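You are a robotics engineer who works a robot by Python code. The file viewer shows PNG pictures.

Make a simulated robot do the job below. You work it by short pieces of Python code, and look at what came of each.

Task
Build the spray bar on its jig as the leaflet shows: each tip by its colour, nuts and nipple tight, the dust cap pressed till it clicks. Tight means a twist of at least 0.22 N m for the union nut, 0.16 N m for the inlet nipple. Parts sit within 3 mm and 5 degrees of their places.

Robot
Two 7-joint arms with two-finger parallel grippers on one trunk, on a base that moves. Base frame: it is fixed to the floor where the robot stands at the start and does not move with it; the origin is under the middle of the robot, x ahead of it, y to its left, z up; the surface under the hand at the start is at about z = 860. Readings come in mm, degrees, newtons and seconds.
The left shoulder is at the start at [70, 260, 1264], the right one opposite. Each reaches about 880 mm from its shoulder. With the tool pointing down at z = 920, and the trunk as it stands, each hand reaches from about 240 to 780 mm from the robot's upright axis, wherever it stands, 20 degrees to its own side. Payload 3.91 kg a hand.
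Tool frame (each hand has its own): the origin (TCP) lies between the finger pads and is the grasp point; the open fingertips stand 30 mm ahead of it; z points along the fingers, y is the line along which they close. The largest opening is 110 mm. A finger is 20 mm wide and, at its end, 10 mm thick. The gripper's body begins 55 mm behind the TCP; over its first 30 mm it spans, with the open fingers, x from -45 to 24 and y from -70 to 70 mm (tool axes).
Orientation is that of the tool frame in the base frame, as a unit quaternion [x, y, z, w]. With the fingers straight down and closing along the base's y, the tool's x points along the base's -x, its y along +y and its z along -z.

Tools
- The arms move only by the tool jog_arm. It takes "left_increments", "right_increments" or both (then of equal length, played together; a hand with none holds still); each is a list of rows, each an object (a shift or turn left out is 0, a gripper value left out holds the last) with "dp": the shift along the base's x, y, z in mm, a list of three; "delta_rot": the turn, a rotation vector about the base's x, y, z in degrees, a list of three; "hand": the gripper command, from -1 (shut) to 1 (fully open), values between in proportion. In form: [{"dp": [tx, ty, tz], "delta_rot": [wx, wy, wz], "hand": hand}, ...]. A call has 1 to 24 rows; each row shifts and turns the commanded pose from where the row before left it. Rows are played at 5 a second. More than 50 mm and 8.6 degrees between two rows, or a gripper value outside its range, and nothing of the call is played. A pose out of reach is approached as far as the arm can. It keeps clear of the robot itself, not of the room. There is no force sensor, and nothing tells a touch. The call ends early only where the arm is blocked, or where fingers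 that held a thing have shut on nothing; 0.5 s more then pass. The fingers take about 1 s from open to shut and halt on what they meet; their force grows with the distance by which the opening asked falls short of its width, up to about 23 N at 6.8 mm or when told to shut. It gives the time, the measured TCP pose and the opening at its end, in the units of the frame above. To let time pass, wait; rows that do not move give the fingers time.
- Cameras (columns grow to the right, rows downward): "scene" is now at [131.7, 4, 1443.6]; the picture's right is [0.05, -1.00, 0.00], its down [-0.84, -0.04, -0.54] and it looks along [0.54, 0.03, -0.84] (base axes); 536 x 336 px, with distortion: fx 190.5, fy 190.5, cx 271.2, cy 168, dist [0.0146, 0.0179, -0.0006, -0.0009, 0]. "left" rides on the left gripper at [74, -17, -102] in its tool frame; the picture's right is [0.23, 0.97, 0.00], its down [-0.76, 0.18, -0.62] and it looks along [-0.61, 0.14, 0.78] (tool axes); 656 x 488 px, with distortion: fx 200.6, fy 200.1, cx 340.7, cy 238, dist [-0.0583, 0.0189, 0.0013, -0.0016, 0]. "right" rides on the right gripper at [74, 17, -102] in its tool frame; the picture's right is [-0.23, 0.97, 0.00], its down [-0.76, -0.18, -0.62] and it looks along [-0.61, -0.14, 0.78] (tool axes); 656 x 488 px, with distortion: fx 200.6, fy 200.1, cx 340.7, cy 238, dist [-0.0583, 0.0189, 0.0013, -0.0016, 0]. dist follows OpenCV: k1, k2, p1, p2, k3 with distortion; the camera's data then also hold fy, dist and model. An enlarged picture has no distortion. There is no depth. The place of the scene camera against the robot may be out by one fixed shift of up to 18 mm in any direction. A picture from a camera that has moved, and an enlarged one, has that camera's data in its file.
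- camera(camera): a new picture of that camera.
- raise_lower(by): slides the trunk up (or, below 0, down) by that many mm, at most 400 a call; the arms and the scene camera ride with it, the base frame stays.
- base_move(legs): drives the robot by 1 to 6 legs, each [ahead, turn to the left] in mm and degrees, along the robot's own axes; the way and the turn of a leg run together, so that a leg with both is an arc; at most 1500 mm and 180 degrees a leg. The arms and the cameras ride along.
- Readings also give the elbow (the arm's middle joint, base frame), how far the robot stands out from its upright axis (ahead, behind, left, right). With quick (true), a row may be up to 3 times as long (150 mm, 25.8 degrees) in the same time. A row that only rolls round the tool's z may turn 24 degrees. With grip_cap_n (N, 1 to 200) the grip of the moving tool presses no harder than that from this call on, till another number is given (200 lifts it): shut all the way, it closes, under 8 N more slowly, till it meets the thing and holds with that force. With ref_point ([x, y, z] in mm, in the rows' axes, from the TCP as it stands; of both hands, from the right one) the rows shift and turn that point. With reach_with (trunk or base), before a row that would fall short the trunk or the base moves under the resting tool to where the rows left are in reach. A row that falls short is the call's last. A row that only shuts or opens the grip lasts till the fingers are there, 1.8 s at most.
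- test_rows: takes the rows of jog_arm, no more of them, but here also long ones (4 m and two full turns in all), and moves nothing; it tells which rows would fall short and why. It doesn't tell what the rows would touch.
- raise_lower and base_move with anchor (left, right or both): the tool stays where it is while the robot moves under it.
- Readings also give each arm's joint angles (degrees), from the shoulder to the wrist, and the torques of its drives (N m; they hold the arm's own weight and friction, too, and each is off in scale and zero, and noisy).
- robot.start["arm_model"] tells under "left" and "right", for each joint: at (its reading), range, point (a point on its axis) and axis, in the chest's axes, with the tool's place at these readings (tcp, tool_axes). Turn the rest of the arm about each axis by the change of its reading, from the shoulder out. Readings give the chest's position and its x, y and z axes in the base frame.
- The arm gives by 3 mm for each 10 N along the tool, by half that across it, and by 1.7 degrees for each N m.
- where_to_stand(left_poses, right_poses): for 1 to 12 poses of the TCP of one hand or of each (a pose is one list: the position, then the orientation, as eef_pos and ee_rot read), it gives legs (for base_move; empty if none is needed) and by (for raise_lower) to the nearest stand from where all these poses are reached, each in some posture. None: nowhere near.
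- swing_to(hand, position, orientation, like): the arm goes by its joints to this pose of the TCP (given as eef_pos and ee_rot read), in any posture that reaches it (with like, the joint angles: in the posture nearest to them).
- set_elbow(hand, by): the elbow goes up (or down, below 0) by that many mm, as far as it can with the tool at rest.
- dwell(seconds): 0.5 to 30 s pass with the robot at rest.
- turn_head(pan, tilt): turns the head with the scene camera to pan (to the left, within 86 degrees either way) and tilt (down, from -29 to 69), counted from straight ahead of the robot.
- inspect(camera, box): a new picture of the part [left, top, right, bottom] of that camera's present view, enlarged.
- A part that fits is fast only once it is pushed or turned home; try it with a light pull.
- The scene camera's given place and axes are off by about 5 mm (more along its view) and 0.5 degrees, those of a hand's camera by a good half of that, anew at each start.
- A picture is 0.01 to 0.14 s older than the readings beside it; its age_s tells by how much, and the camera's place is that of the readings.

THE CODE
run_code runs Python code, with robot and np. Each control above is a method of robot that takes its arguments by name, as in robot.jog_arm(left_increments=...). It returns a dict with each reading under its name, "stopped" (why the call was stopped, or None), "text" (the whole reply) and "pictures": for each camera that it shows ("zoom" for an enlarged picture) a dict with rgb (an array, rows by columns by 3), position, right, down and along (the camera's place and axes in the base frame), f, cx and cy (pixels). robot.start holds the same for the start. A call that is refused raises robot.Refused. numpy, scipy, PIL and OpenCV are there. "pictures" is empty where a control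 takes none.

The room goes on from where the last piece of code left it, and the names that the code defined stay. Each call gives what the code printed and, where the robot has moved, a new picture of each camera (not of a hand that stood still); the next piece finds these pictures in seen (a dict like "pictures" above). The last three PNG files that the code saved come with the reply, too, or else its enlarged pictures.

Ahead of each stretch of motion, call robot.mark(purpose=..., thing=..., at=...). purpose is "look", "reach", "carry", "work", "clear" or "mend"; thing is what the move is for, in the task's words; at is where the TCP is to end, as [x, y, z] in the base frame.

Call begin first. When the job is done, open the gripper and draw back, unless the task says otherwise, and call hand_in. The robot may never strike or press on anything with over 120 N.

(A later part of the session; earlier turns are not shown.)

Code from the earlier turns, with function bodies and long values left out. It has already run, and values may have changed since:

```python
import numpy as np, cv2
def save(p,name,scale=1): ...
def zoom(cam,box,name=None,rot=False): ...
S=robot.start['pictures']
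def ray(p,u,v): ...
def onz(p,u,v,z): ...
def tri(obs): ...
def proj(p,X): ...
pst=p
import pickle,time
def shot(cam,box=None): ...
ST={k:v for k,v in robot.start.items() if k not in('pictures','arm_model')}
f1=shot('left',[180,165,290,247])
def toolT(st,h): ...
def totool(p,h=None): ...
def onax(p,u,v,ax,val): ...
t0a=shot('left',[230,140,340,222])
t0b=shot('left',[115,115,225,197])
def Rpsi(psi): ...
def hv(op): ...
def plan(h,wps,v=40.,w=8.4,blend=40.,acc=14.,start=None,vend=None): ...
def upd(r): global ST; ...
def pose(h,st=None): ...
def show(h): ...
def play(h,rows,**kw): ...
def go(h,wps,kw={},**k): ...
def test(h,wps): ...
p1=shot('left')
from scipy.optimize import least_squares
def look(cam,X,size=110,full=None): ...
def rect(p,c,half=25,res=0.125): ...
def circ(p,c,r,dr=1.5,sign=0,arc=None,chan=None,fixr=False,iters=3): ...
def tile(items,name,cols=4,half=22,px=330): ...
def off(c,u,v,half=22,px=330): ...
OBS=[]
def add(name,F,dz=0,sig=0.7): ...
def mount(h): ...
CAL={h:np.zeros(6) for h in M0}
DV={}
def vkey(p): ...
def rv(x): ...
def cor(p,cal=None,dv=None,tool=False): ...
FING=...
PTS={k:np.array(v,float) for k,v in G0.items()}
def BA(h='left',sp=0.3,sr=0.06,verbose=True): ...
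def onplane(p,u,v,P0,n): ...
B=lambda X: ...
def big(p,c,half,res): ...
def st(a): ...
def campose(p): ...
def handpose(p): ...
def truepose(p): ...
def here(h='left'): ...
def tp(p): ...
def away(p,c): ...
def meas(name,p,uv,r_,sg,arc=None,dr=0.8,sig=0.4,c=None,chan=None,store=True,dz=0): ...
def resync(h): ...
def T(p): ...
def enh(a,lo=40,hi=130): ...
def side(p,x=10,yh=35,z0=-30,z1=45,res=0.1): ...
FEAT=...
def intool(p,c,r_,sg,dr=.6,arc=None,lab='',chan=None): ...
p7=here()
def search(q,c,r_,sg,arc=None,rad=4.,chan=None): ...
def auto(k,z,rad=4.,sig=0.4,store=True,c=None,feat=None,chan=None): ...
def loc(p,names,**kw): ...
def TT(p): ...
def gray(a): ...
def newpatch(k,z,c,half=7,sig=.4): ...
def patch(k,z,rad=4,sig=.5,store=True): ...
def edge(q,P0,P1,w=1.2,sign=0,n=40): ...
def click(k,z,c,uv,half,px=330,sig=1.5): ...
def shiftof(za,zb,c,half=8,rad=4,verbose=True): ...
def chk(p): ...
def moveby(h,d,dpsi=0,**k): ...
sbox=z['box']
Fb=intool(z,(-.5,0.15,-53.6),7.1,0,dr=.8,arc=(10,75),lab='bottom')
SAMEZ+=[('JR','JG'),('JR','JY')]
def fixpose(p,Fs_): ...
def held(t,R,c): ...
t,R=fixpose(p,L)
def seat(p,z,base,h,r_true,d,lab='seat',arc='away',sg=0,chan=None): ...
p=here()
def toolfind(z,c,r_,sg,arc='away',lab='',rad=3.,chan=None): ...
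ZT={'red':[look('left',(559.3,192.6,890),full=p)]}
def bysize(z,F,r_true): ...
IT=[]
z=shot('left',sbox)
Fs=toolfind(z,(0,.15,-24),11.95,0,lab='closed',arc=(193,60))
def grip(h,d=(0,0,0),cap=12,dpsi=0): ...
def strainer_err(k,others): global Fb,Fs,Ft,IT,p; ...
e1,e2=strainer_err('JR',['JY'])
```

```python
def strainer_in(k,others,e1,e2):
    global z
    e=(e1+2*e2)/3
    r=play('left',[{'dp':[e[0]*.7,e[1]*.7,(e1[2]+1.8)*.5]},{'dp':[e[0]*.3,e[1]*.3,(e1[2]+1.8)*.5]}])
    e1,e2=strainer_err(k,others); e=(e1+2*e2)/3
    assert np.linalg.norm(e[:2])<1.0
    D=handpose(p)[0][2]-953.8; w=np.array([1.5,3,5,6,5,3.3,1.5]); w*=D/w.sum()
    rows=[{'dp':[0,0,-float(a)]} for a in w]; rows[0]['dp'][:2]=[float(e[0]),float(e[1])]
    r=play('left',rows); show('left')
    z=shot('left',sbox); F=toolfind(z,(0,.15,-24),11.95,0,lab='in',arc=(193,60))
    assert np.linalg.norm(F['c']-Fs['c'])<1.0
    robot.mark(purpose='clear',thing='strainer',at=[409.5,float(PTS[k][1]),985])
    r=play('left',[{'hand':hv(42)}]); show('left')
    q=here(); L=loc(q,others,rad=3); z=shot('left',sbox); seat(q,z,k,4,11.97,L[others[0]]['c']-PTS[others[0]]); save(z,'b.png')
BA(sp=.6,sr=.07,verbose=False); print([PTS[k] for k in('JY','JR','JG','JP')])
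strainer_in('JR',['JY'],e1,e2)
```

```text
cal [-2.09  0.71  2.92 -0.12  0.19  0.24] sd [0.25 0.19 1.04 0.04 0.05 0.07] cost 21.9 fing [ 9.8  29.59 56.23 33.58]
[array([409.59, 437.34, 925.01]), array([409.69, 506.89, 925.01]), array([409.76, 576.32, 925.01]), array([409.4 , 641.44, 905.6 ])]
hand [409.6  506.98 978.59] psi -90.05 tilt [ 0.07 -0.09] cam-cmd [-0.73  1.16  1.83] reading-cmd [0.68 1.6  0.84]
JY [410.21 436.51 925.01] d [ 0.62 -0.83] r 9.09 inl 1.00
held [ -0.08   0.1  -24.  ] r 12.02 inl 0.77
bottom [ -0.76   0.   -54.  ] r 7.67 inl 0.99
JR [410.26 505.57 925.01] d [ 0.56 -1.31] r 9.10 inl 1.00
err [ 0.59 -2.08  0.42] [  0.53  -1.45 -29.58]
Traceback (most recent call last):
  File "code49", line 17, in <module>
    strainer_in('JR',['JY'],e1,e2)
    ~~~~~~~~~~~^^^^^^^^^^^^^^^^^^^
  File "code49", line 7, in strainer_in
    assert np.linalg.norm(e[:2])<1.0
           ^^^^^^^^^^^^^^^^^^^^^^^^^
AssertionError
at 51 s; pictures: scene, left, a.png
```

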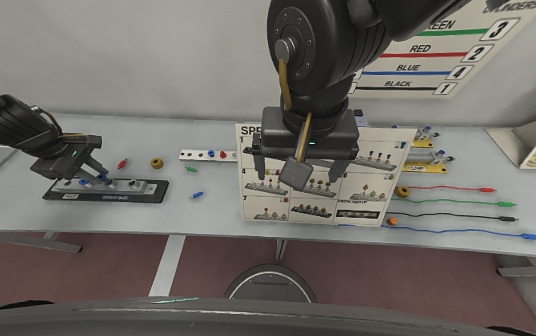

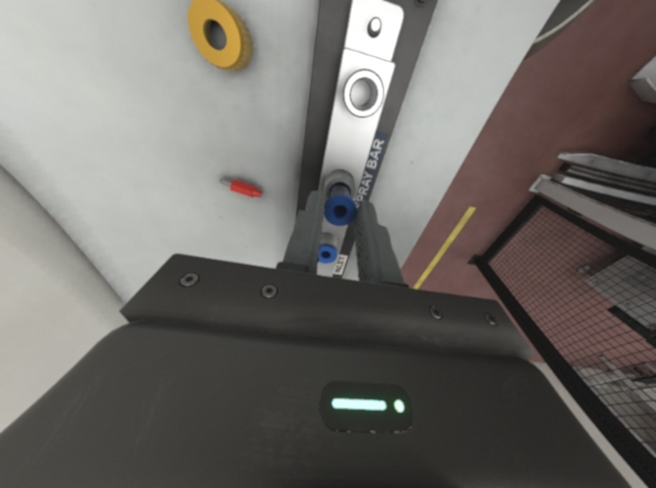

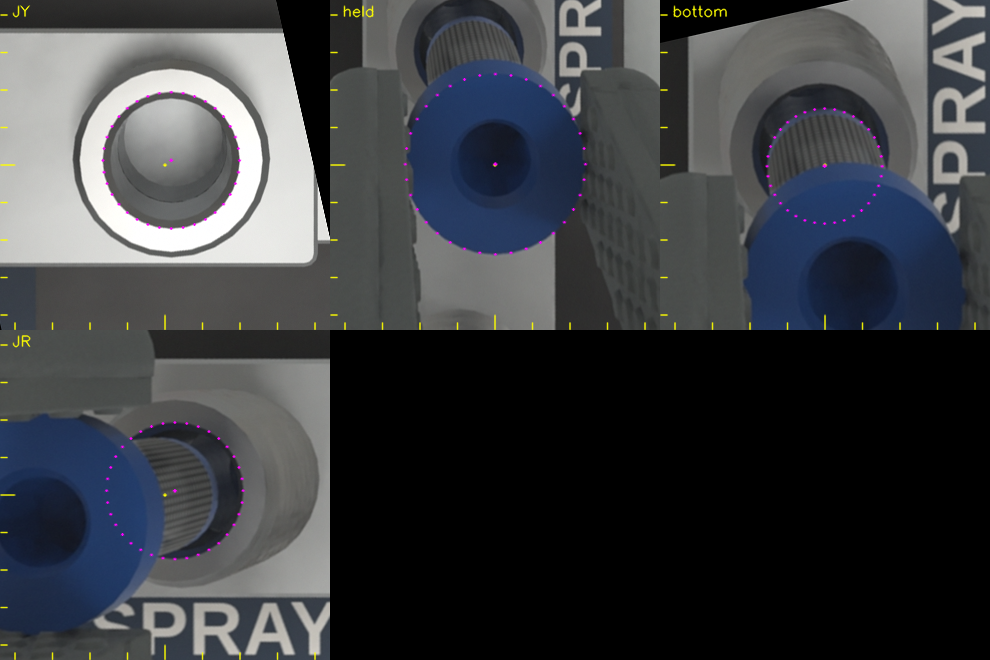

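```python
import inspect as _i
DIST=[('JY','JR',70),('JR','JG',70),('Y','R',70),('R','G',70),('pinS','pinB',286),('Yb','Rb',70)]
def BA(h='left',sp=0.6,sr=0.07,verbose=False):
    O=[o for o in OBS if o['p']['cam']==h]
    names=sorted({o['name'] for o in O}); views=list(dict.fromkeys(vkey(o['p']) for o in O))
    for o in O:
        if o['name'] not in PTS: PTS[o['name']]=np.array(o['c'],float)
    nf=1+max([f[5] for f in FING[h]],default=-1)
    x0=np.r_[CAL[h],np.concatenate([DV.get(v,np.zeros(6)) for v in views]),np.concatenate([PTS[n] for n in names]),10,30,np.full(nf,40.)]
    iv={v:6+6*i for i,v in enumerate(views)}; ip={n:6+6*len(views)+3*i for i,n in enumerate(names)}; i_f=6+6*len(views)+3*len(names)
    rep={vkey(o['p']):o['p'] for o in O}; ok=[vkey(o['p']) for o in O]; cache={}
    def cam(v,a,b):
        key=(v,a.tobytes(),b.tobytes())
        if key not in cache:
            if len(cache)>5000: cache.clear()
            cache[key]=cor(rep[v],a,b)
        return cache[key]
    def f(x):
        res=[]; cams={v:cam(v,x[:6],x[iv[v]:iv[v]+6]) for v in views}
        for o,v in zip(O,ok):
            c=cams[v];X=x[ip[o['name']]:ip[o['name']]+3]+[0,0,o['dz']]-c['position'];p=o['p'];z=X@c['along']
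            res+=[(X@c['right']/z*p['f']+p['cx']-o['uv'][0])/o['sig'],(X@c['down']/z*p['f']+p['cy']-o['uv'][1])/o['sig']]
        for p,u,v,sx,sy,k in FING[h]:
            res+=list((proj(cor(p,x[:6],tool=True),[sx*x[i_f],sy*x[i_f+2+k],x[i_f+1]])[0]-[u,v])/2.)
        res+=[(x[i_f]-10)/.3,(x[i_f+1]-30)/1.]
        res+=list(x[:3]/2.5)+list(x[3:6]/.3)
        for v in views: res+=list(x[iv[v]:iv[v]+3]/sp)+list(x[iv[v]+3:iv[v]+6]/sr)
        for a,b in SAMEZ:
            if a in ip and b in ip: res.append((x[ip[a]+2]-x[ip[b]+2])/.1)
        for a,b,d in DIST:
            if a in ip and b in ip: res.append((np.linalg.norm(x[ip[a]:ip[a]+2]-x[ip[b]:ip[b]+2])-d)/.05)
        for n in names: res.append((x[ip[n]+2]-x0[ip[n]+2])/50)
        return np.array(res)
    s=least_squares(f,x0,loss='soft_l1',f_scale=2.,max_nfev=25); x=s.x; sd=np.sqrt(np.diag(np.linalg.pinv(s.jac.T@s.jac)))
    CAL[h]=x[:6].copy()
    for v in views: DV[v]=x[iv[v]:iv[v]+6].copy()
    for n in names: PTS[n]=x[ip[n]:ip[n]+3].copy()
    print('cal',x[:6],'sd',sd[:6],'cost %.1f'%s.cost,'fing',x[i_f:])
    if verbose:
        rr=s.fun[:2*len(O)].reshape(-1,2)
        for n in names: print('  ',n,PTS[n],sd[ip[n]:ip[n]+3],np.array([np.hypot(*rr[i]) for i,o in enumerate(O) if o['name']==n]))
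BA(); print([PTS[k] for k in('JY','JR','JG','JP','s3','pinS')])
def viewfix(p,Fd,sp=.7,sr=.07):
    """pose of this view from known landmarks"""
    def f(dv):
        res=[]
        for k,F in Fd.items(): res+=list((proj(cor(F['p'],None,dv),PTS[k])[0]-F['uv'])/.5)
        return np.r_[res,dv[:3]/sp,dv[3:]/sr]
    s=least_squares(f,np.zeros(6),loss='soft_l1',f_scale=2); DV[vkey(p)]=s.x; print('viewfix',s.x,'cost %.1f'%s.cost); return tp(p)
def strainer_err(k,others):
    global IT,p,Ft,Fs,Fb
    IT=[]; p=here(); L=loc(p,others,rad=3)
    z=shot('left',sbox); Fs=toolfind(z,(0,.15,-24),11.95,0,lab='held',arc=(193,60)); Fb=toolfind(z,(0,.15,-54),7.6,0,arc=(10,75),lab='bottom')
    L[k]=auto(k,look('left',PTS[k],full=p),rad=2.5,feat=(9.25,1,(-85,100)),sig=.7)
    t,R=viewfix(p,L); e1=PTS[k]-held(t,R,Fb['c']);e2=PTS[k]-held(t,R,Fs['c']); print('err',e1,e2)
    tile(IT,'a.png',3); return e1,e2
def strainer_in(k,others,e1,e2):
    global z
    e=(e1+2*e2)/3
    assert np.linalg.norm(e[:2])<1.1
    D=truepose(p)[0][2]-(PTS[k][2]+30.2); w=np.array([1.2,3,5,6,5,3.3,1.5]); w*=D/w.sum()
    rows=[{'dp':[0,0,-float(a)]} for a in w]; rows[0]['dp'][:2]=[float(e[0]),float(e[1])]
    r=play('left',rows); show('left')
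    z=shot('left',sbox); F=toolfind(z,(0,.15,-24),11.95,0,lab='in',arc=(193,60))
    assert np.linalg.norm(F['c']-Fs['c'])<1.0
    robot.mark(purpose='clear',thing='strainer',at=[409.5,float(PTS[k][1]),985])
    r=play('left',[{'hand':hv(42)}]); show('left')
    q=here(); L=loc(q,others,rad=3); z=shot('left',sbox); seat(q,z,k,4,11.97,L[others[0]]['c']-PTS[others[0]]); save(z,'b.png')
e1,e2=strainer_err('JR',['JY','nut1'])
strainer_in('JR',['JY'],e1,e2)
```

```text
cal [-2.04  0.68  3.03 -0.12  0.17  0.25] sd [0.24 0.19 1.03 0.04 0.05 0.07] cost 25.1 fing [ 9.78 29.73 56.32 33.55]
[array([409.54, 436.93, 923.48]), array([409.62, 506.93, 923.48]), array([409.69, 576.93, 923.48]), array([409.5 , 641.33, 905.6 ]), array([559.26, 234.45, 892.88]), array([409.48, 398.61, 893.5 ])]
hand [409.6  506.98 978.59] psi -90.05 tilt [ 0.07 -0.09] cam-cmd [-0.73  1.16  1.83] reading-cmd [0.68 1.6  0.84]
JY [409.54 436.93 923.48] d [0. 0.] r 9.21 inl 1.00
nut1 [517.35 426.35 883.6 ] d [ 0.1  -0.12] r 7.71 inl 0.94
held [ -0.04   0.15 -24.  ] r 12.01 inl 0.78
bottom [ -0.73   0.05 -54.  ] r 7.67 inl 0.99
JR [409.61 506.91 923.48] d [-0.01 -0.02] r 9.22 inl 1.00
viewfix [-0.49  0.39  0.43  0.04  0.03  0.02] cost 1.3
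true [409.11 507.37 979.03] psi -90.04 tilt [ 0.04 -0.05] true-cmd [-0.51  1.77  1.77]
err [ 0.42 -1.12 -1.55] [  0.34  -0.45 -31.55]
left t=52.7 pos [409.8 506.3 953.9] psi -90.16 tilt [ 0.08 -0.08] open 23.3 | cmd [409.99 504.92 951.91] -90.00 
   q [107.6, 71.5, -123.8, 109.1, -72.0, -0.3, -144.2] tq [12.01, -3.06, 7.14, -2.0, 0.32, -0.27, -0.14] elbow [212.1, 609.9, 1290.7] chest [-0.3, 0.9, 1265.7]
in [ -0.54   0.11 -24.  ] r 11.77 inl 1.00
left t=53.3 pos [410.5 505.2 952.7] psi -90.16 tilt [ 0.08 -0.08] open 42.3 | cmd [409.99 504.92 951.91] -90.00 
   q [107.5, 71.4, -123.8, 109.1, -72.0, -0.3, -144.1] tq [12.4, -3.49, 6.97, -1.69, 0.13, -0.22, -0.08] elbow [214.1, 610.6, 1294.6] chest [-0.1, 0.8, 1265.7]
hand [410.36 505.24 953.31] psi -90.09 tilt [0.04 0.01] cam-cmd [0.24 0.36 2.02] reading-cmd [0.51 0.28 0.79]
JY [409.59 436.86 923.48] d [ 0.06 -0.07] r 9.22 inl 1.00
seat [410.09 506.35 927.48] d [ 0.41 -0.51] r 11.97 inl 1.00
  by size: offset [ 0.42 -0.54  0.05]  on axis: height 3.02
at 53 s; pictures: scene, left, a.png, b.png
```

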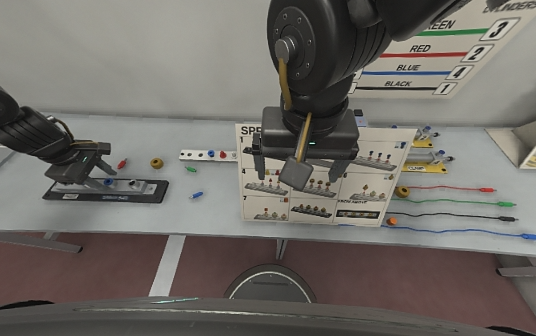

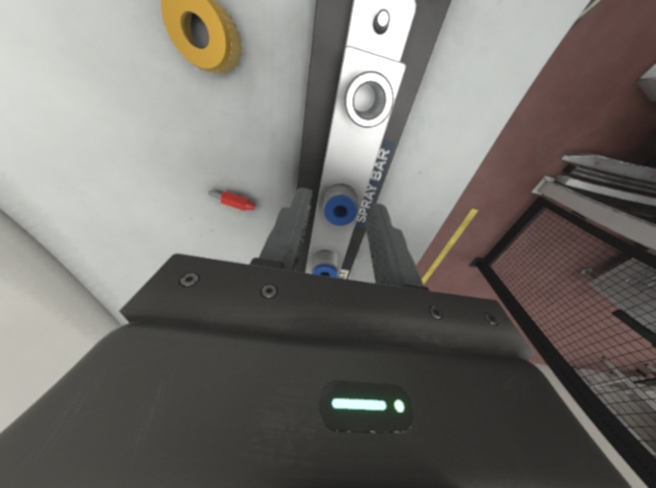

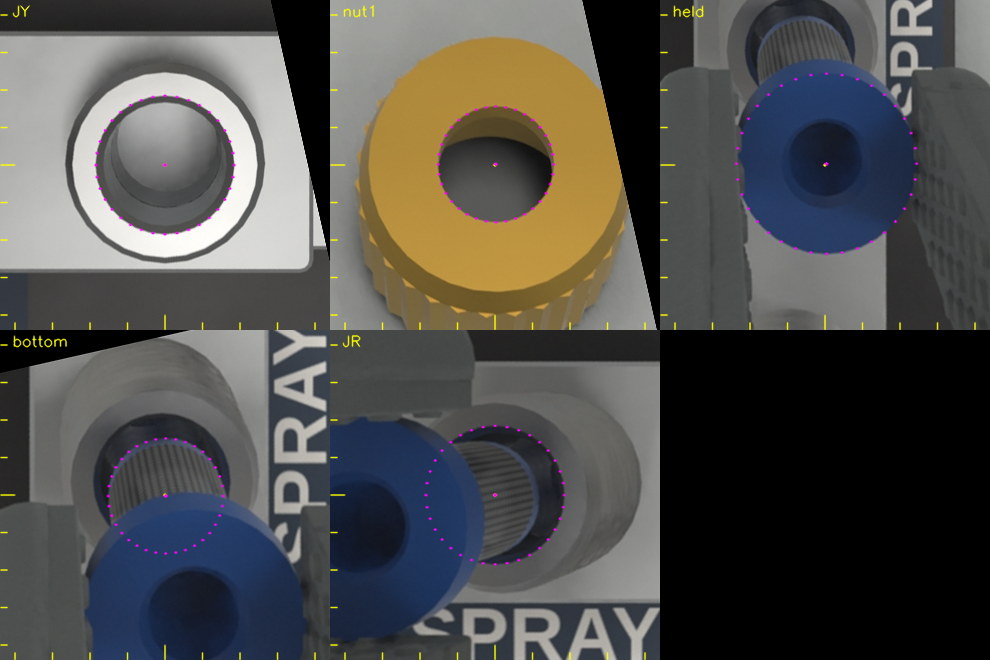

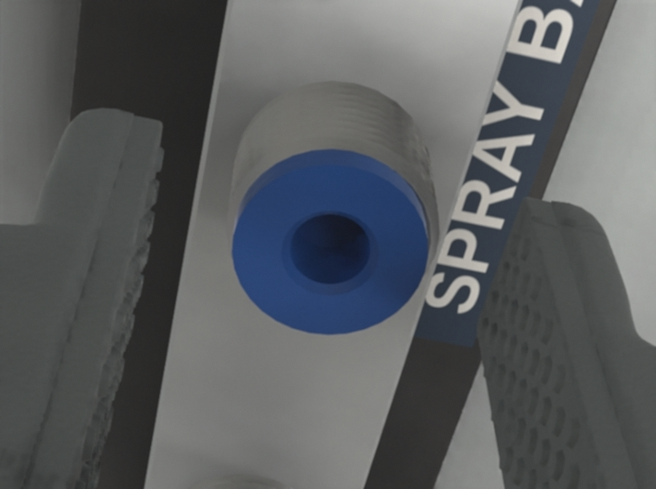

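```python
robot.mark(purpose='reach',thing='strainer',at=[559.3,234.5,917.5])
r=go('left',[(None,None,990,None,None),(559.0,233.6,975,None,None),(559.0,233.6,916.0,None,None)],blend=30,acc=10)
p=here(); IT=[]
z=shot('left',sbox); Fs=toolfind(z,(0,.15,-24),11.97,0,lab='s3'); X=bysize(z,Fs,11.99); print(X); auto('s3',z)
ZT['red'].append(look('left',(559.3,192.6,890),full=p)); ZT['white']=[look('left',(559.3,150.6,890),full=p)]
assert abs(X[0])<3 and abs(X[1])<3 and abs(X[2]+24)<1.5
R=handpose(p)[1]; d=R@((X-[0,.15,-24])*[1,-1,-1])
grip('left',d)
assert 21<ST['left_opening']<25
robot.mark(purpose='carry',thing='strainer',at=[409.5,437,953.5])
r=go('left',[(None,None,975,None,None),(520,290,1003,None,None),(409.3,435.4,1003,None,None),(409.3,435.4,979.5,None,None)],blend=22,acc=8)
e1,e2=strainer_err('JY',['pinS','nut1'])
tile([('r',cor(q),(559.3,192.6,zz),[]) for q in ZT['red']+[t0a] for zz in(881.5,899.5)],'b.png',2,half=16)
```

```text
left t=56.5 pos [559.  232.4 916.7] psi -90.16 tilt [ 0.08 -0.08] open 42.3 | cmd [559.  233.6 916. ] -90.00 
   q [94.6, 25.9, -116.7, 88.8, -65.3, 4.7, -117.2] tq [22.65, 1.67, 6.7, -2.61, 0.22, -0.34, -0.13] elbow [422.7, 399.1, 1279.2] chest [0.4, -0.4, 1263.5]
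hand [558.67 232.27 917.05] psi -90.11 tilt [ 0.05 -0.03] cam-cmd [-0.67 -1.46  1.41] reading-cmd [ 0.  -1.2  0.7]
s3 [ -1.78   0.58 -24.  ] r 11.98 inl 1.00
[ -1.87   0.56 -24.14]
s3 [559.25 234.15 892.88] d [-0.01 -0.3 ] r 11.99 inl 1.00
gripped 23.4 [22.82, 0.73, 6.75, -2.17, 0.14, -0.28, -0.06]
left t=61.2 pos [409.7 436.5 980.6] psi -90.16 tilt [ 0.08 -0.08] open 23.4 | cmd [409.3 435.4 979.5] -90.00 
   q [109.9, 65.3, -121.6, 119.7, -74.3, 0.7, -127.9] tq [13.56, -2.89, 6.96, -1.65, 0.15, -0.29, -0.08] elbow [246.1, 591.8, 1313.5] chest [-0.3, 0.2, 1263.3]
hand [409.05 436.74 981.33] psi -90.09 tilt [ 0.01 -0.1 ] cam-cmd [-0.9   1.59  2.56] reading-cmd [0.4 1.1 1.1]
pinS [409.25 399.04 893.5 ] d [-0.23  0.43] r 2.85 inl 1.00
nut1 [517.43 427.04 883.6 ] d [0.18 0.58] r 7.74 inl 1.00
held [  0.78   0.16 -24.  ] r 12.04 inl 0.88
bottom [  0.56  -0.1  -54.  ] r 7.65 inl 1.00
JY [409.06 437.67 923.48] d [-0.47  0.74] r 9.28 inl 1.00
viewfix [ 0.31 -0.28 -0.91  0.01  0.03 -0.02] cost 3.0
true [409.35 436.47 980.42] psi -90.10 tilt [-0.02 -0.09] true-cmd [0.05 1.07 0.92]
err [ 0.31  1.12 -2.94] [  0.03   1.28 -32.94]
at 61 s; pictures: scene, left, a.png, b.png
```

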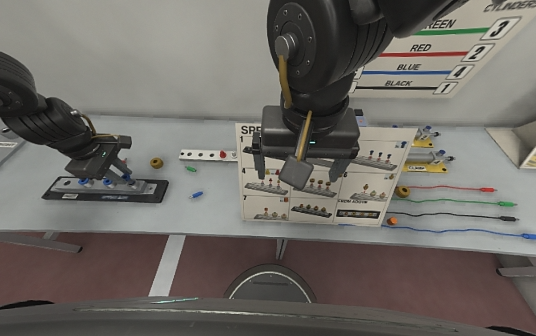

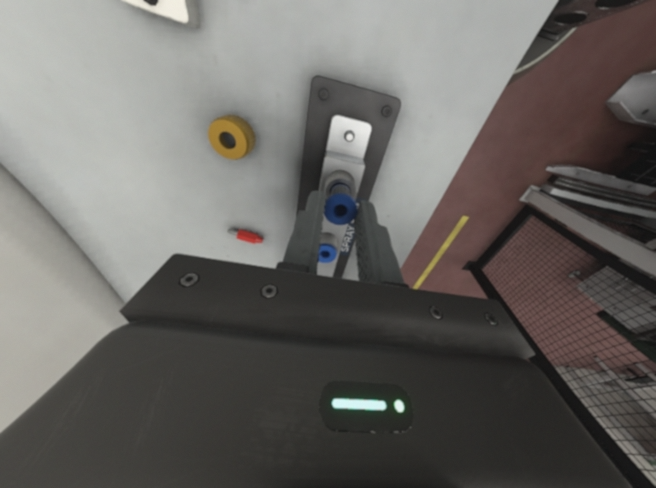

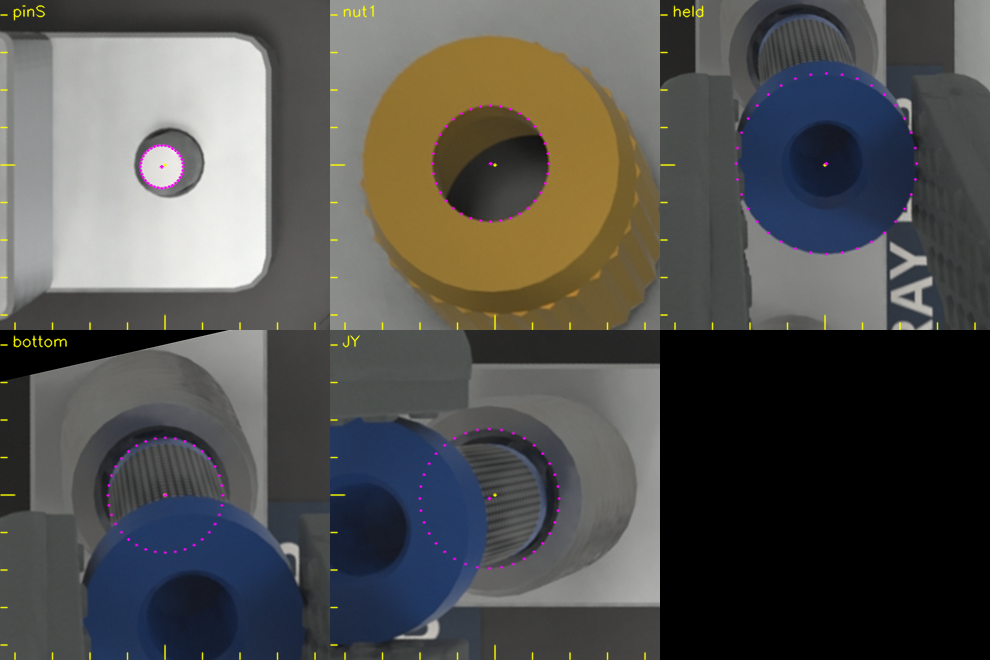

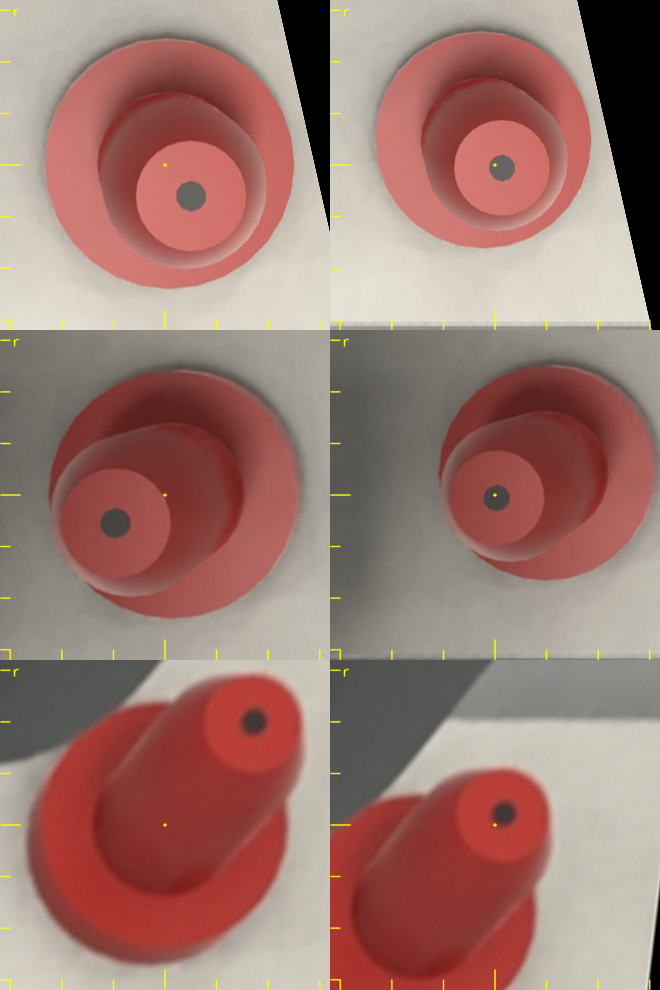

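```python
r=play('left',[{'dp':[.1,1.0,-1.5]}])
e1,e2=strainer_err('JY',['pinS','nut1'])
strainer_in('JY',['nut1','pinS'],e1,e2)
```

```text
hand [409.95 438.16 979.53] psi -90.04 tilt [-0.08 -0.14] cam-cmd [1.1  2.33 1.96] reading-cmd [-0.   1.2  1.1]
pinS [410.09 399.14 893.5 ] d [0.61 0.53] r 2.83 inl 1.00
nut1 [517.82 427.09 883.6 ] d [0.58 0.62] r 7.70 inl 1.00
held [  0.8    0.16 -24.  ] r 12.06 inl 0.88
bottom [  0.51  -0.13 -54.  ] r 7.69 inl 1.00
JY [409.92 437.59 923.48] d [0.38 0.66] r 9.22 inl 1.00
viewfix [-0.46 -0.52 -0.2   0.01  0.02 -0.03] cost 2.6
true [409.49 437.64 979.33] psi -90.07 tilt [-0.1  -0.13] true-cmd [0.09 1.24 1.33]
err [ 0.27 -0.08 -1.86] [ -0.06   0.14 -31.86]
left t=63.6 pos [409.9 436.7 953.5] psi -90.00 tilt [-0.16 -0.16] open 23.4 | cmd [409.45 436.47 952.35] -90.00 
   q [105.6, 65.0, -122.2, 118.0, -71.0, -2.4, -129.3] tq [13.7, -2.56, 6.8, -1.21, 0.14, -0.3, -0.08] elbow [253.7, 591.2, 1299.5] chest [-0.0, -0.0, 1263.3]
in [  0.57   0.13 -24.  ] r 11.95 inl 0.98
left t=64.1 pos [408.3 437.6 953.5] psi -90.00 tilt [-0.16 -0.16] open 42.3 | cmd [409.45 436.47 952.35] -90.00 
   q [105.6, 65.1, -122.2, 118.2, -71.0, -2.5, -129.3] tq [13.59, -1.91, 6.75, -1.7, 0.13, -0.26, -0.1] elbow [250.2, 591.8, 1299.1] chest [-0.1, -0.0, 1263.3]
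hand [408.1  437.23 953.43] psi -90.00 tilt [-0.14 -0.15] cam-cmd [-1.54  0.39  1.01] reading-cmd [-1.15  1.13  1.15]
nut1 [517.11 426.51 883.6 ] d [-0.14  0.05] r 7.72 inl 1.00
pinS [409.31 398.52 893.5 ] d [-0.17 -0.08] r 2.84 inl 1.00
seat [409.07 436.93 927.48] d [-0.33 -0.05] r 12.02 inl 1.00
  by size: offset [-0.27 -0.33  0.51]  on axis: height 4.04
at 64 s; pictures: scene, left, a.png, b.png
```

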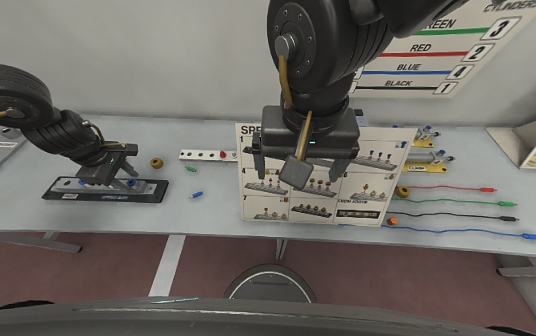

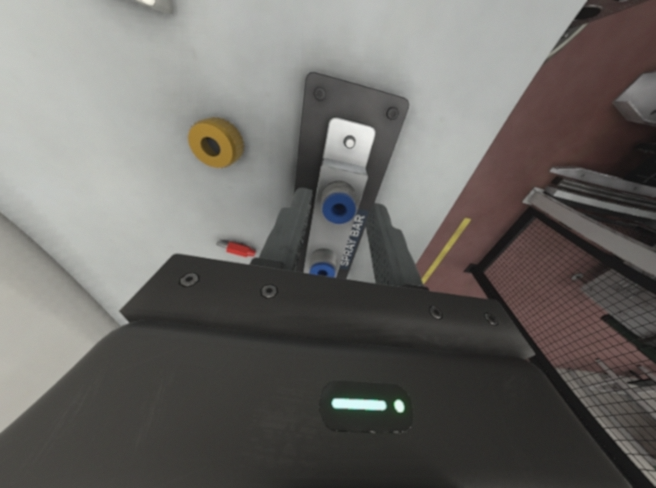

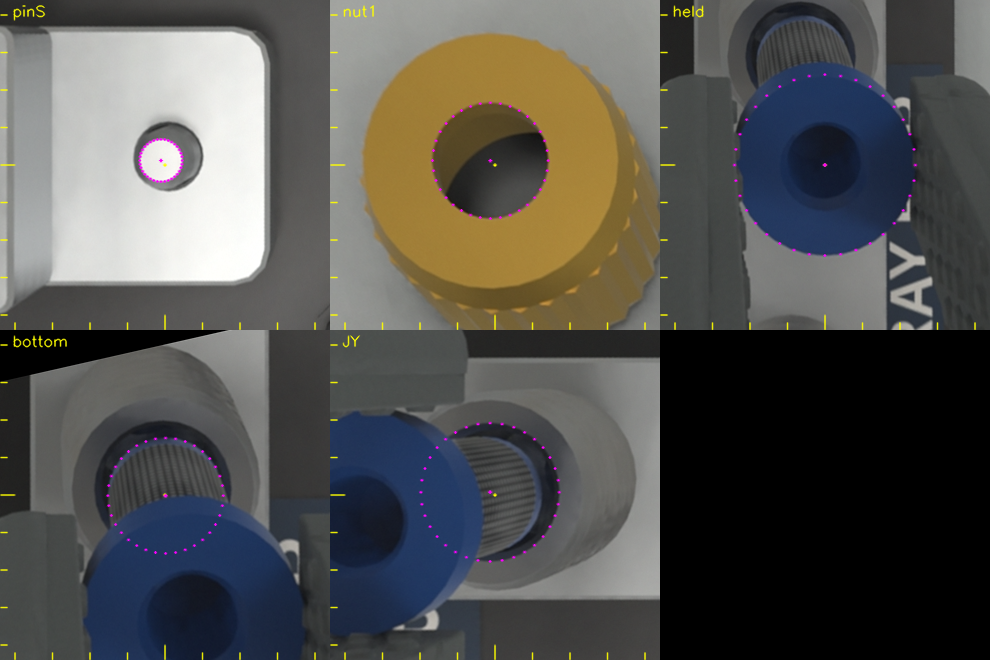

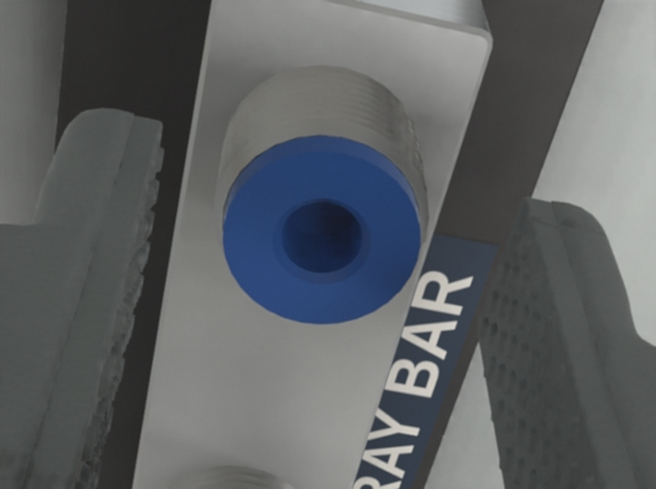

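```python
st0=f1['st']
def raw(p,cam,st): return dict(p,cam=cam,st=st)
P0=cor(raw(pst,'left',st0)); L0=cor(raw(S['left'],'left',st0))
fl=lambda u,v:(655-u,488-v)
print('base corner',onz(P0,*fl(78,62),863.5),'wedge corner',onz(P0,*fl(260,123),863.5),'wedge foot',onz(P0,*fl(398,488),863.5),'base back edge',onz(P0,*fl(655,192),863.5))
yw=onz(P0,*fl(260,123),863.5)[1]; yl=onz(P0,*fl(78,62),863.5)[1]
print('wedge back edge',onax(P0,*fl(655,213),1,yw),onax(L0,0,103,1,yw))
print('sheet back',onax(P0,*fl(445,488),1,yl),onax(P0,*fl(655,342),1,yl),'front',onax(P0,*fl(655,372),1,yl))
print('sheet foot',onz(cor(p1),87,243,862),onz(cor(p7),579,287,862))
sc=shot('scene'); z1=shot('scene',[120,140,240,215]); z2=shot('scene',[200,105,296,165]); z3=shot('scene',[0,90,170,197]); z4=shot('scene',[350,110,536,226])
for k in('pinS','jsc1','jsc2','nut1','tsc'): print(k,proj(z1,PTS[k])*1.8)
save(z1,'a.png',1.8);save(z2,'b.png',1.8)
AM=robot.start['arm_model']
def fk(h,q,st=None):
    m=AM[h];st=st or ST;R=np.eye(3);t=np.zeros(3);P=[];A=[]
    for i in range(7):
        p=np.array(m['point'][i]);a=np.array(m['axis'][i]);P.append(R@p+t);A.append(R@a)
        Ri=rv(a/np.linalg.norm(a)*(q[i]-m['at'][i])); t=R@(p-Ri@p)+t; R=R@Ri
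    P.append(R@np.array(m['tcp'])+t); C=np.array(st['chest axes']).T; c=np.array(st['chest position'])
    return np.array(P)@C.T+c,np.array(A)@C.T,C@R@np.array(m['tool_axes']).T
P,A,_=fk('left',ST['left_joint angles']); print(P,A)
a=cv2.resize(z3['rgb'],None,fx=1.8,fy=1.8,interpolation=cv2.INTER_CUBIC)
for X in P[4:]: cv2.circle(a,tuple(int(x) for x in proj(z3,X+[0,14,0])[0]*1.8),4,(255,0,0),-1)
save(a,'c.png')
```

```text
base corner [515.21  94.01 863.5 ] wedge corner [505.6   10.51 863.5 ] wedge foot [382.11  11.2  863.5 ] base back edge [ 516.1  -162.75  863.5 ]
wedge back edge [468.45  10.51 989.31] [488.43  10.51 990.87]
sheet back [388.51  94.01 972.59] [ 425.68   94.01 1037.83] front [ 420.3    94.01 1034.54]
sheet foot [322.73  88.52 862.  ] [326.96  90.76 862.  ]
pinS [[267.27 343.52]]
jsc1 [[368.8  306.04]]
jsc2 [[321.64 425.3 ]]
nut1 [[308.07 141.93]]
tsc [[514.94  78.27]]
[[  69.7   187.6  1263.36]
 [  69.7   260.   1263.34]
 [ 115.7   362.95 1276.19]
 [ 250.54  592.15 1296.65]
 [ 410.52  439.39 1220.11]
 [ 407.91  437.14 1142.68]
 [ 407.89  437.01 1087.68]
 [ 407.86  436.69  952.68]] [[-0.   -1.    0.  ]
 [-0.27  0.    0.96]
 [-0.41 -0.91 -0.11]
 [-0.24  0.22 -0.95]
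 [-0.77 -0.63  0.05]
 [-0.63  0.78 -0.  ]
 [ 0.    0.    1.  ]]
at 64 s; pictures: a.png, b.png, c.png
```

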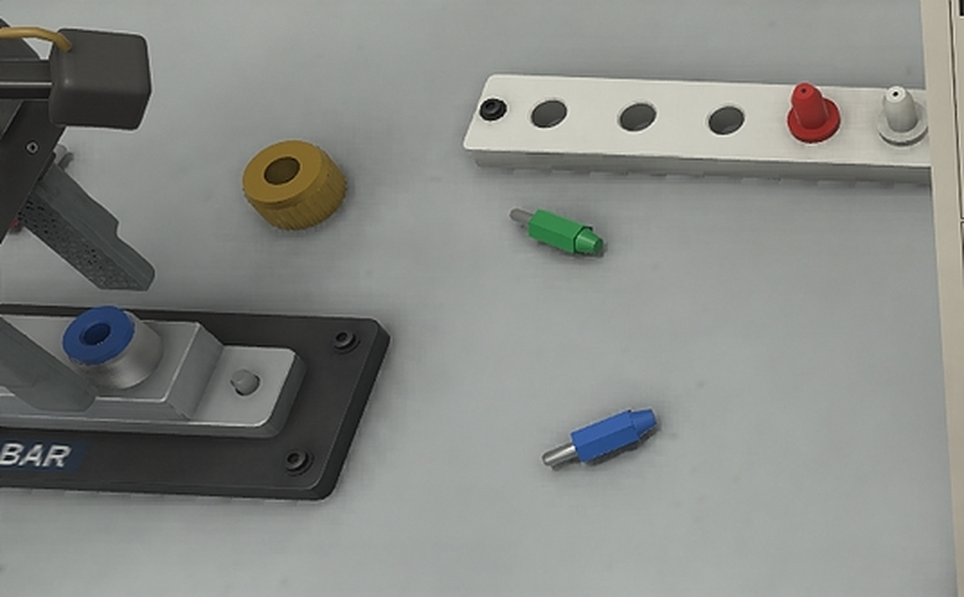

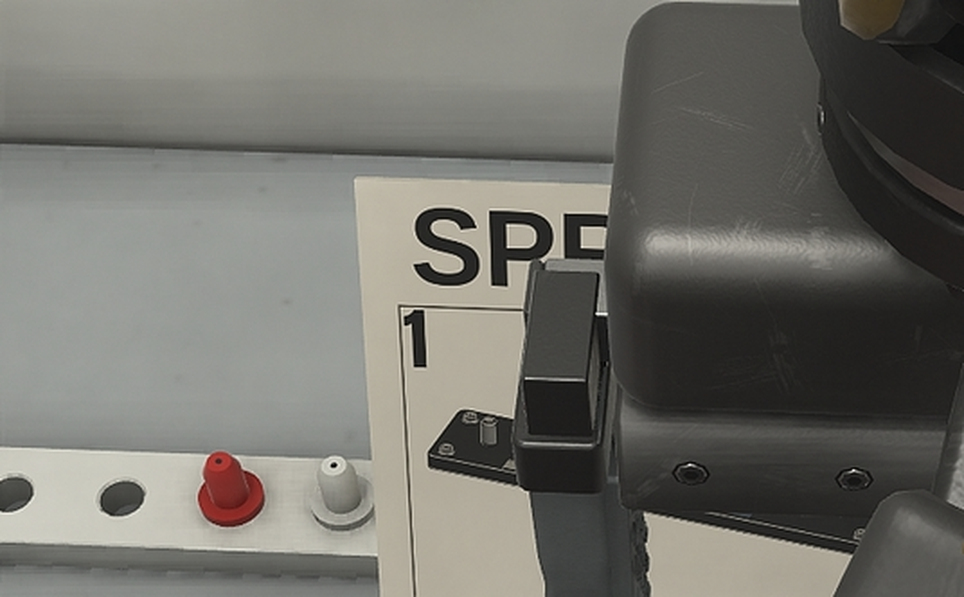

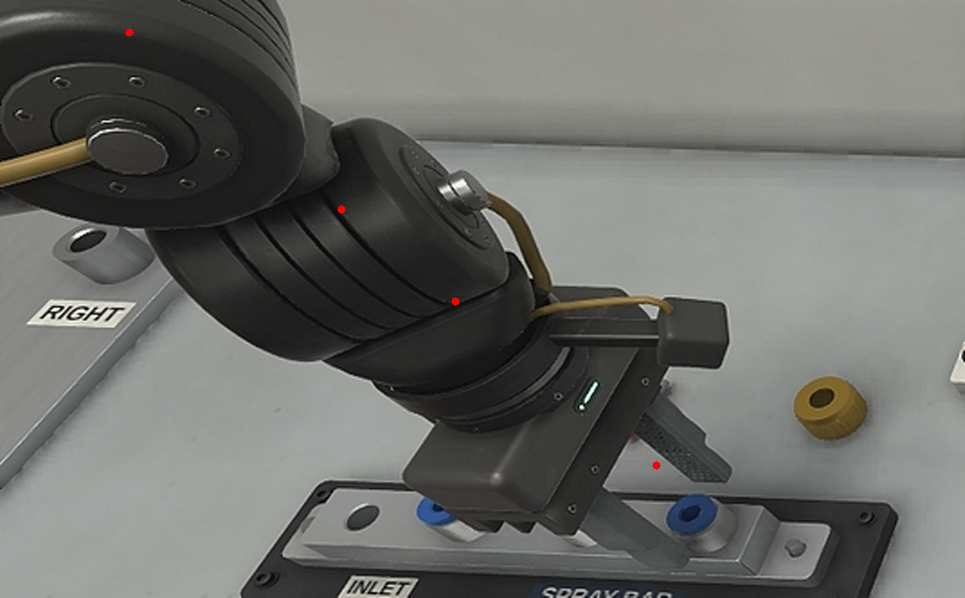

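```python
SO=[(PTS['pinS'],(240,377)),(PTS['jsc1'],(342,340)),(PTS['jsc2'],(294,459)),(PTS['nut1'],(282,170)),(PTS['tsc'],(490,107)),((559.3,192.5,901),(805,90)),((559.3,150.5,901),(895,94)),((409.2,436.9,927.5),(96,333))]
def scor(p,x=None):
    x=SCAL if x is None else x; q=dict(p); Rz=rv([0,0,p['st']['robot x, y, heading'][2]]); R=rv(Rz@x[3:]); q['position']=np.array(p['position'])+Rz@x[:3]
    for k in('right','down','along'): q[k]=R@np.array(p[k])
    return q
s=least_squares(lambda x:np.r_[np.concatenate([(proj(scor(z1,x),np.array(X,float))[0]-np.array(uv)/1.8)/.6 for X,uv in SO]),x[:3]/12,x[3:]/.4],np.zeros(6)); SCAL=s.x; print(SCAL,s.cost)
q=scor(z2); print('top-left',[onax(q,354/1.8,178/1.8,1,y) for y in(92,94,96)])
o,d=ray(q,354/1.8,178/1.8); n_=np.array([np.sin(np.radians(60)),0,-np.cos(np.radians(60))]); Pl=np.array([420.3,94,1034.5]); print('on sheet plane',onplane(q,354/1.8,178/1.8,Pl,n_))
q=scor(sc); print('TR',onplane(q,416.5,128.5,Pl,n_),'BR',onz(q,381,226,862),'BL',onz(q,242,221,862))
print('nut2',onz(q,404,191,883.5),'cap',onz(q,393,220,883))
q=scor(z3); a=cv2.resize(z3['rgb'],None,fx=1.8,fy=1.8,interpolation=cv2.INTER_CUBIC)
def ring(c,ax,r_):
    u=np.cross(ax,[.1,.2,.9]);u/=np.linalg.norm(u);v=np.cross(ax,u);t=np.linspace(0,2*np.pi,60); return c+r_*(np.outer(np.cos(t),u)+np.outer(np.sin(t),v))
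for c,ax,r_,ls in[(P[4],A[4],42,(-40,40)),(P[5],A[5],42,(-40,40)),(P[5],A[5],8,(-55,)),(P[4],A[4],8,(55,)),(P[6],A[6],40,(0,))]:
    for l in ls: cv2.polylines(a,[(proj(q,ring(c+l*ax,ax,r_))*1.8).astype(np.int32)],True,(255,0,0),1)
save(a,'c.png'); save(z4,'a.png',1.8)
```

```text
[10.48 -8.79  4.26  0.09 -0.06 -0.28] 7.032405541522465
top-left [array([ 464.52,   92.  , 1134.51]), array([ 471.19,   94.  , 1128.05]), array([ 477.86,   96.  , 1121.59])]
on sheet plane [ 473.19   94.6  1126.11]
TR [ 472.05 -323.95 1124.14] BR [ 324.57 -329.96  862.  ] BL [321.56  93.92 862.  ]
nut2 [ 435.42 -421.99  883.5 ] cap [ 337.7  -358.22  883.  ]
at 64 s; pictures: c.png, a.png
```

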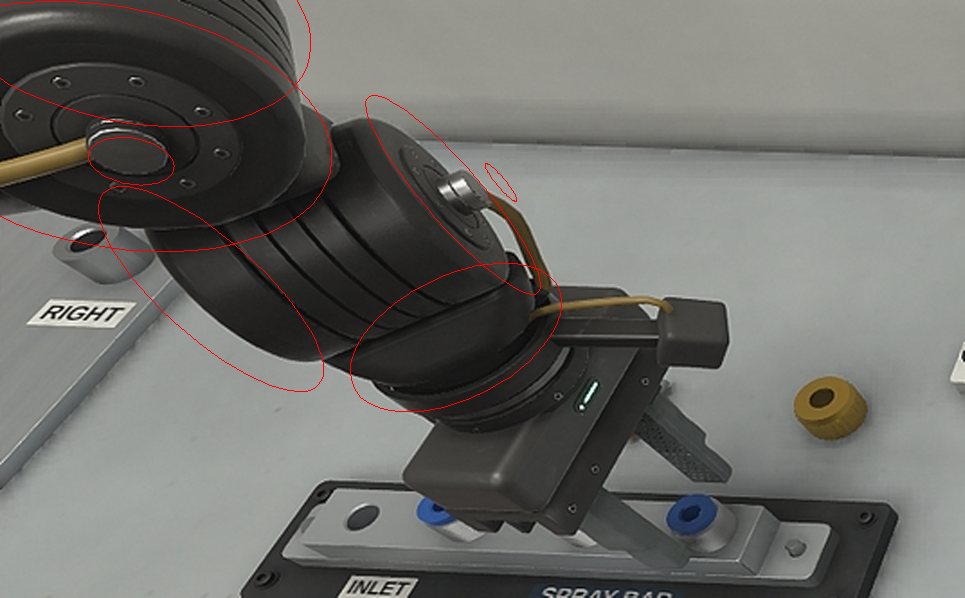

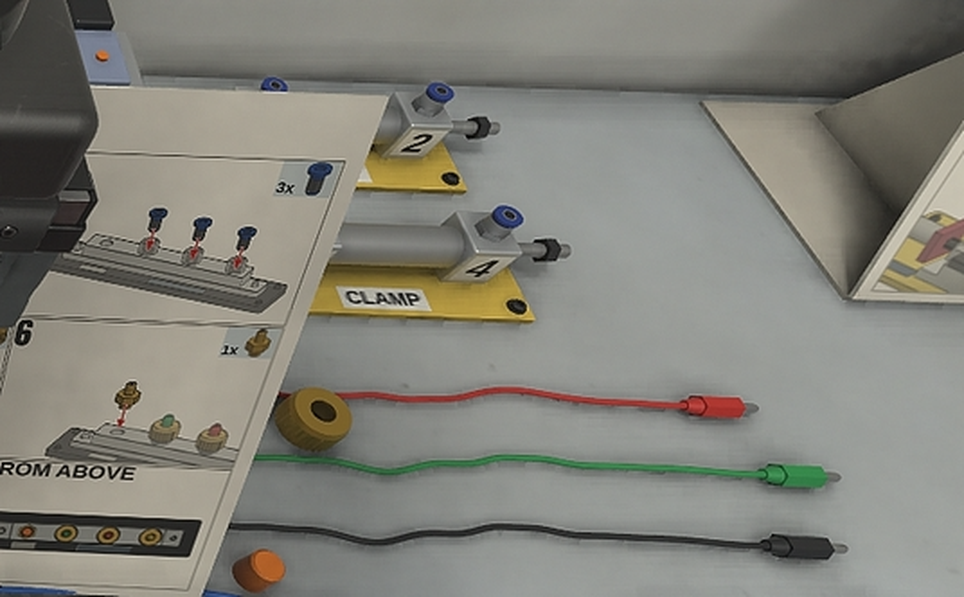

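```python
for k,y in(('red',192.5),('white',150.5),('yellow',108.5),('green',66.5)): PTS[k]=np.array([559.3,y,901.]);FEAT[k]=(1.25,1,None)
IT=[]
for z_ in ZT['red']+[t0a]: auto('red',z_,rad=1.5,chan=(1,0,0))
for z_ in ZT['white']+[f1]: auto('white',z_,rad=1.5)
auto('yellow',t0b,rad=2);auto('green',t0b,rad=2,chan=(0,1,0))
robot.mark(purpose='reach',thing='red tip',at=[559.3,192.5,913.2])
r=go('left',[(None,None,985,None,None),(559.3,192.6,970,None,32),(559.3,192.6,912,None,None)],blend=30,acc=10)
p=here()
tbox=[285,165,395,247]
z=shot('left',tbox); auto('red',z,rad=2.5,chan=(1,0,0)); L=loc(p,['white','yellow'],rad=2.5)
SAMEZ+=[('red','white'),('white','yellow'),('yellow','green')]
BA(); t,R=tp(p); print([PTS[k] for k in('red','white','yellow','green')])
tile(IT,'a.png',5,half=14,px=200); save(z,'b.png')
```

```text
red [559.23 192.07 901.  ] d [-0.07 -0.43] r 1.23 inl 1.00
red [559.2  192.03 901.  ] d [-0.1  -0.47] r 1.22 inl 1.00
red [559.63 192.36 901.  ] d [ 0.33 -0.14] r 1.11 inl 1.00
white [559.18 149.92 901.  ] d [-0.12 -0.58] r 1.21 inl 1.00
white [559.64 150.29 901.  ] d [ 0.34 -0.21] r 1.11 inl 1.00
yellow [559.64 108.22 901.  ] d [ 0.34 -0.28] r 1.14 inl 1.00
green [559.61  66.19 901.  ] d [ 0.31 -0.31] r 1.19 inl 1.00
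left t=67.2 pos [559.9 194.1 911. ] psi -90.16 tilt [0.   0.16] open 33.4 | cmd [559.3 192.6 912. ] -90.00 
   q [93.4, 21.0, -115.5, 87.3, -66.1, 4.2, -113.6] tq [23.67, 1.57, 6.69, -2.17, 0.18, -0.37, -0.05] elbow [434.9, 365.4, 1272.3] chest [-0.0, -0.2, 1263.8]
hand [558.94 194.43 912.35] psi -90.09 tilt [0.02 0.24] cam-cmd [-1.32  2.15  1.69] reading-cmd [ 0.6  1.5 -1. ]
red [559.63 192.57 901.  ] d [0.33 0.07] r 1.22 inl 1.00
white [559.56 150.72 901.  ] d [0.26 0.22] r 1.21 inl 1.00
yellow [559.51 108.83 901.  ] d [0.21 0.33] r 1.22 inl 1.00
cal [-2.25  0.91  3.19 -0.11  0.19  0.25] sd [0.23 0.19 1.14 0.04 0.05 0.06] cost 58.6 fing [ 9.86 29.07 54.79 33.79]
true [558.86 194.04 913.03] psi -90.06 tilt [0.01 0.24] true-cmd [-0.44  1.44  1.03]
[array([559.32, 192.48, 901.33]), array([559.29, 150.55, 901.36]), array([559.25, 108.6 , 901.37]), array([559.27,  66.56, 901.36])]
at 67 s; pictures: scene, left, a.png, b.png
```

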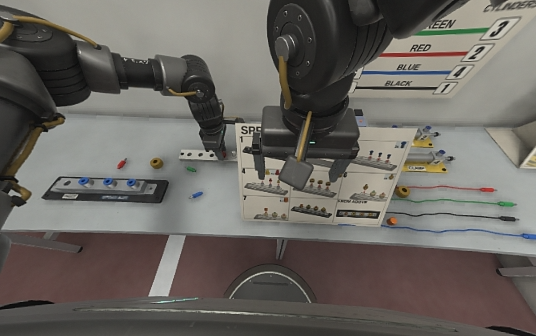

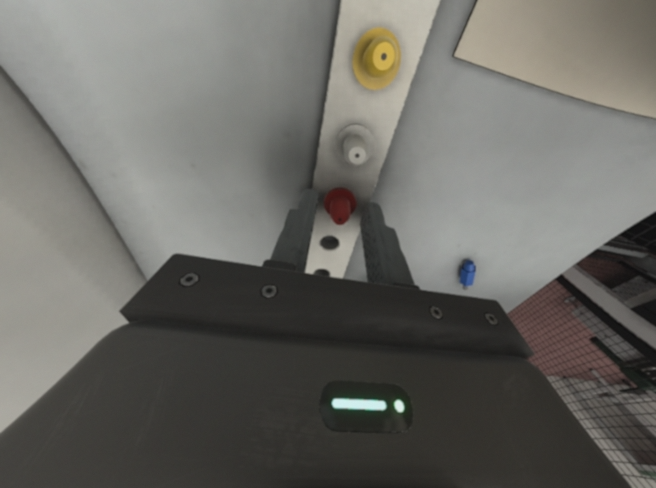

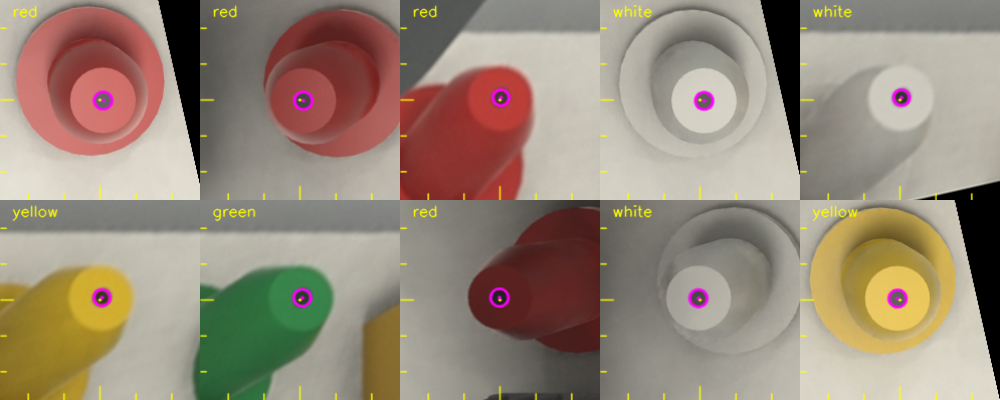

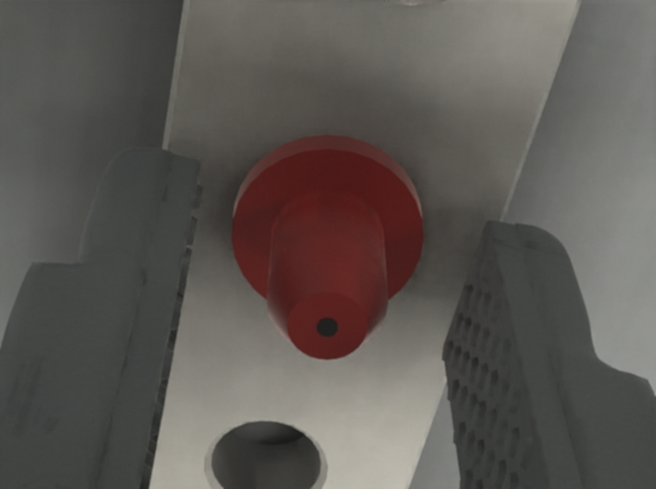

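```python
import scipy.optimize as so
def least_squares(f,x0,**k):
    if k.get('max_nfev')==25:
        k['max_nfev']=60; x0=x0.copy()
        if x0[-1]==40 and x0[-2]==40: x0[-4:]=[9.8,29.6,56.2,33.6]
        elif x0[-1]==40: x0[-3:]=[9.8,29.6,56.2]
    return so.least_squares(f,x0,**k)
t_=time.time();BA(); print(time.time()-t_); t,R=tp(p); d=PTS['red']+[-.15,0,12.2]-t; print(d)
grip('left',d*[1,.8,1])
IT=[]; z=shot('left',tbox); Fo=toolfind(z,(0,.15,-12.2),1.22,1,arc=None,lab='top',chan=(1,0,0))
assert 11<ST['left_opening']<15.5
robot.mark(purpose='carry',thing='red tip',at=[410,506.4,963.5])
r=go('left',[(None,None,970,None,None),(520,270,1000,None,None),(409.7,505.2,1000,None,None),(409.7,505.2,976,None,None)],blend=22,acc=8)
p=here(); z=shot('left',tbox); Fo=toolfind(z,(0,.15,-12.2),1.22,1,arc=None,lab='top',chan=(1,0,0))
Ff=toolfind(z,(0,.15,-36),12,0,arc=(10,60),lab='flange under')
for k,c in(('SY',(409.2,436.9)),('SR',(410.0,506.4)),('SG',(409.2,577))): PTS[k]=np.array(c+(927.5,));FEAT[k]=(12,0,'away')
L=loc(p,['SY','nut1','SG'],rad=2.5); t,R=viewfix(p,L); print('err',PTS['SR']-held(t,R,Fo['c']),PTS['SR']-held(t,R,Ff['c']))
tile(IT,'a.png',3); save(z,'b.png'); save(look('scene',PTS['SR']+[-10,14,10],size=90),'c.png',1.8)
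```

```text
cal [-2.1   0.77  2.98 -0.12  0.19  0.26] sd [0.22 0.17 1.03 0.04 0.04 0.06] cost 30.2 fing [ 9.79 29.58 56.2  33.56]
1.0644621849060059
true [558.71 194.18 913.1 ] psi -90.06 tilt [0.01 0.24] true-cmd [-0.59  1.58  1.1 ]
[ 0.45 -1.71  0.73]
gripped 12.9 [23.37, 0.94, 6.37, -2.66, 0.3, -0.3, -0.14]
top [  0.49   0.26 -12.2 ] r 1.23 inl 1.00
left t=72.6 pos [410.2 507.  975.4] psi -90.00 tilt [0.   0.16] open 12.9 | cmd [409.7 505.2 976. ] -90.00 
   q [111.2, 71.8, -123.2, 110.2, -75.7, 1.5, -143.4] tq [12.12, -4.63, 7.2, -2.25, 0.22, -0.21, -0.12] elbow [208.6, 616.2, 1300.7] chest [-0.4, 0.5, 1265.2]
hand [409.92 507.16 976.15] psi -89.96 tilt [0.02 0.24] cam-cmd [-0.05  2.12  0.89] reading-cmd [ 0.5  1.8 -0.6]
top [  0.47   0.27 -12.2 ] r 1.22 inl 1.00
flange under [ -1.58  -0.22 -36.  ] r 12.28 inl 0.78
SY [409.83 437.25 927.5 ] d [0.63 0.35] r 12.89 inl 1.00
nut1 [516.74 426.94 883.66] d [-0.54  0.49] r 7.69 inl 0.93
SG [408.57 577.01 927.5 ] d [-0.63  0.01] r 11.83 inl 0.63
viewfix [ 0.07 -0.18  0.4  -0.05 -0.14 -0.13] cost 28.7
true [409.99 506.98 976.55] psi -90.09 tilt [0.16 0.18] true-cmd [0.29 1.78 0.55]
err [ -0.29  -0.15 -36.85] [  0.13  -2.27 -13.05]
at 73 s; pictures: scene, left, a.png, b.png, c.png
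```

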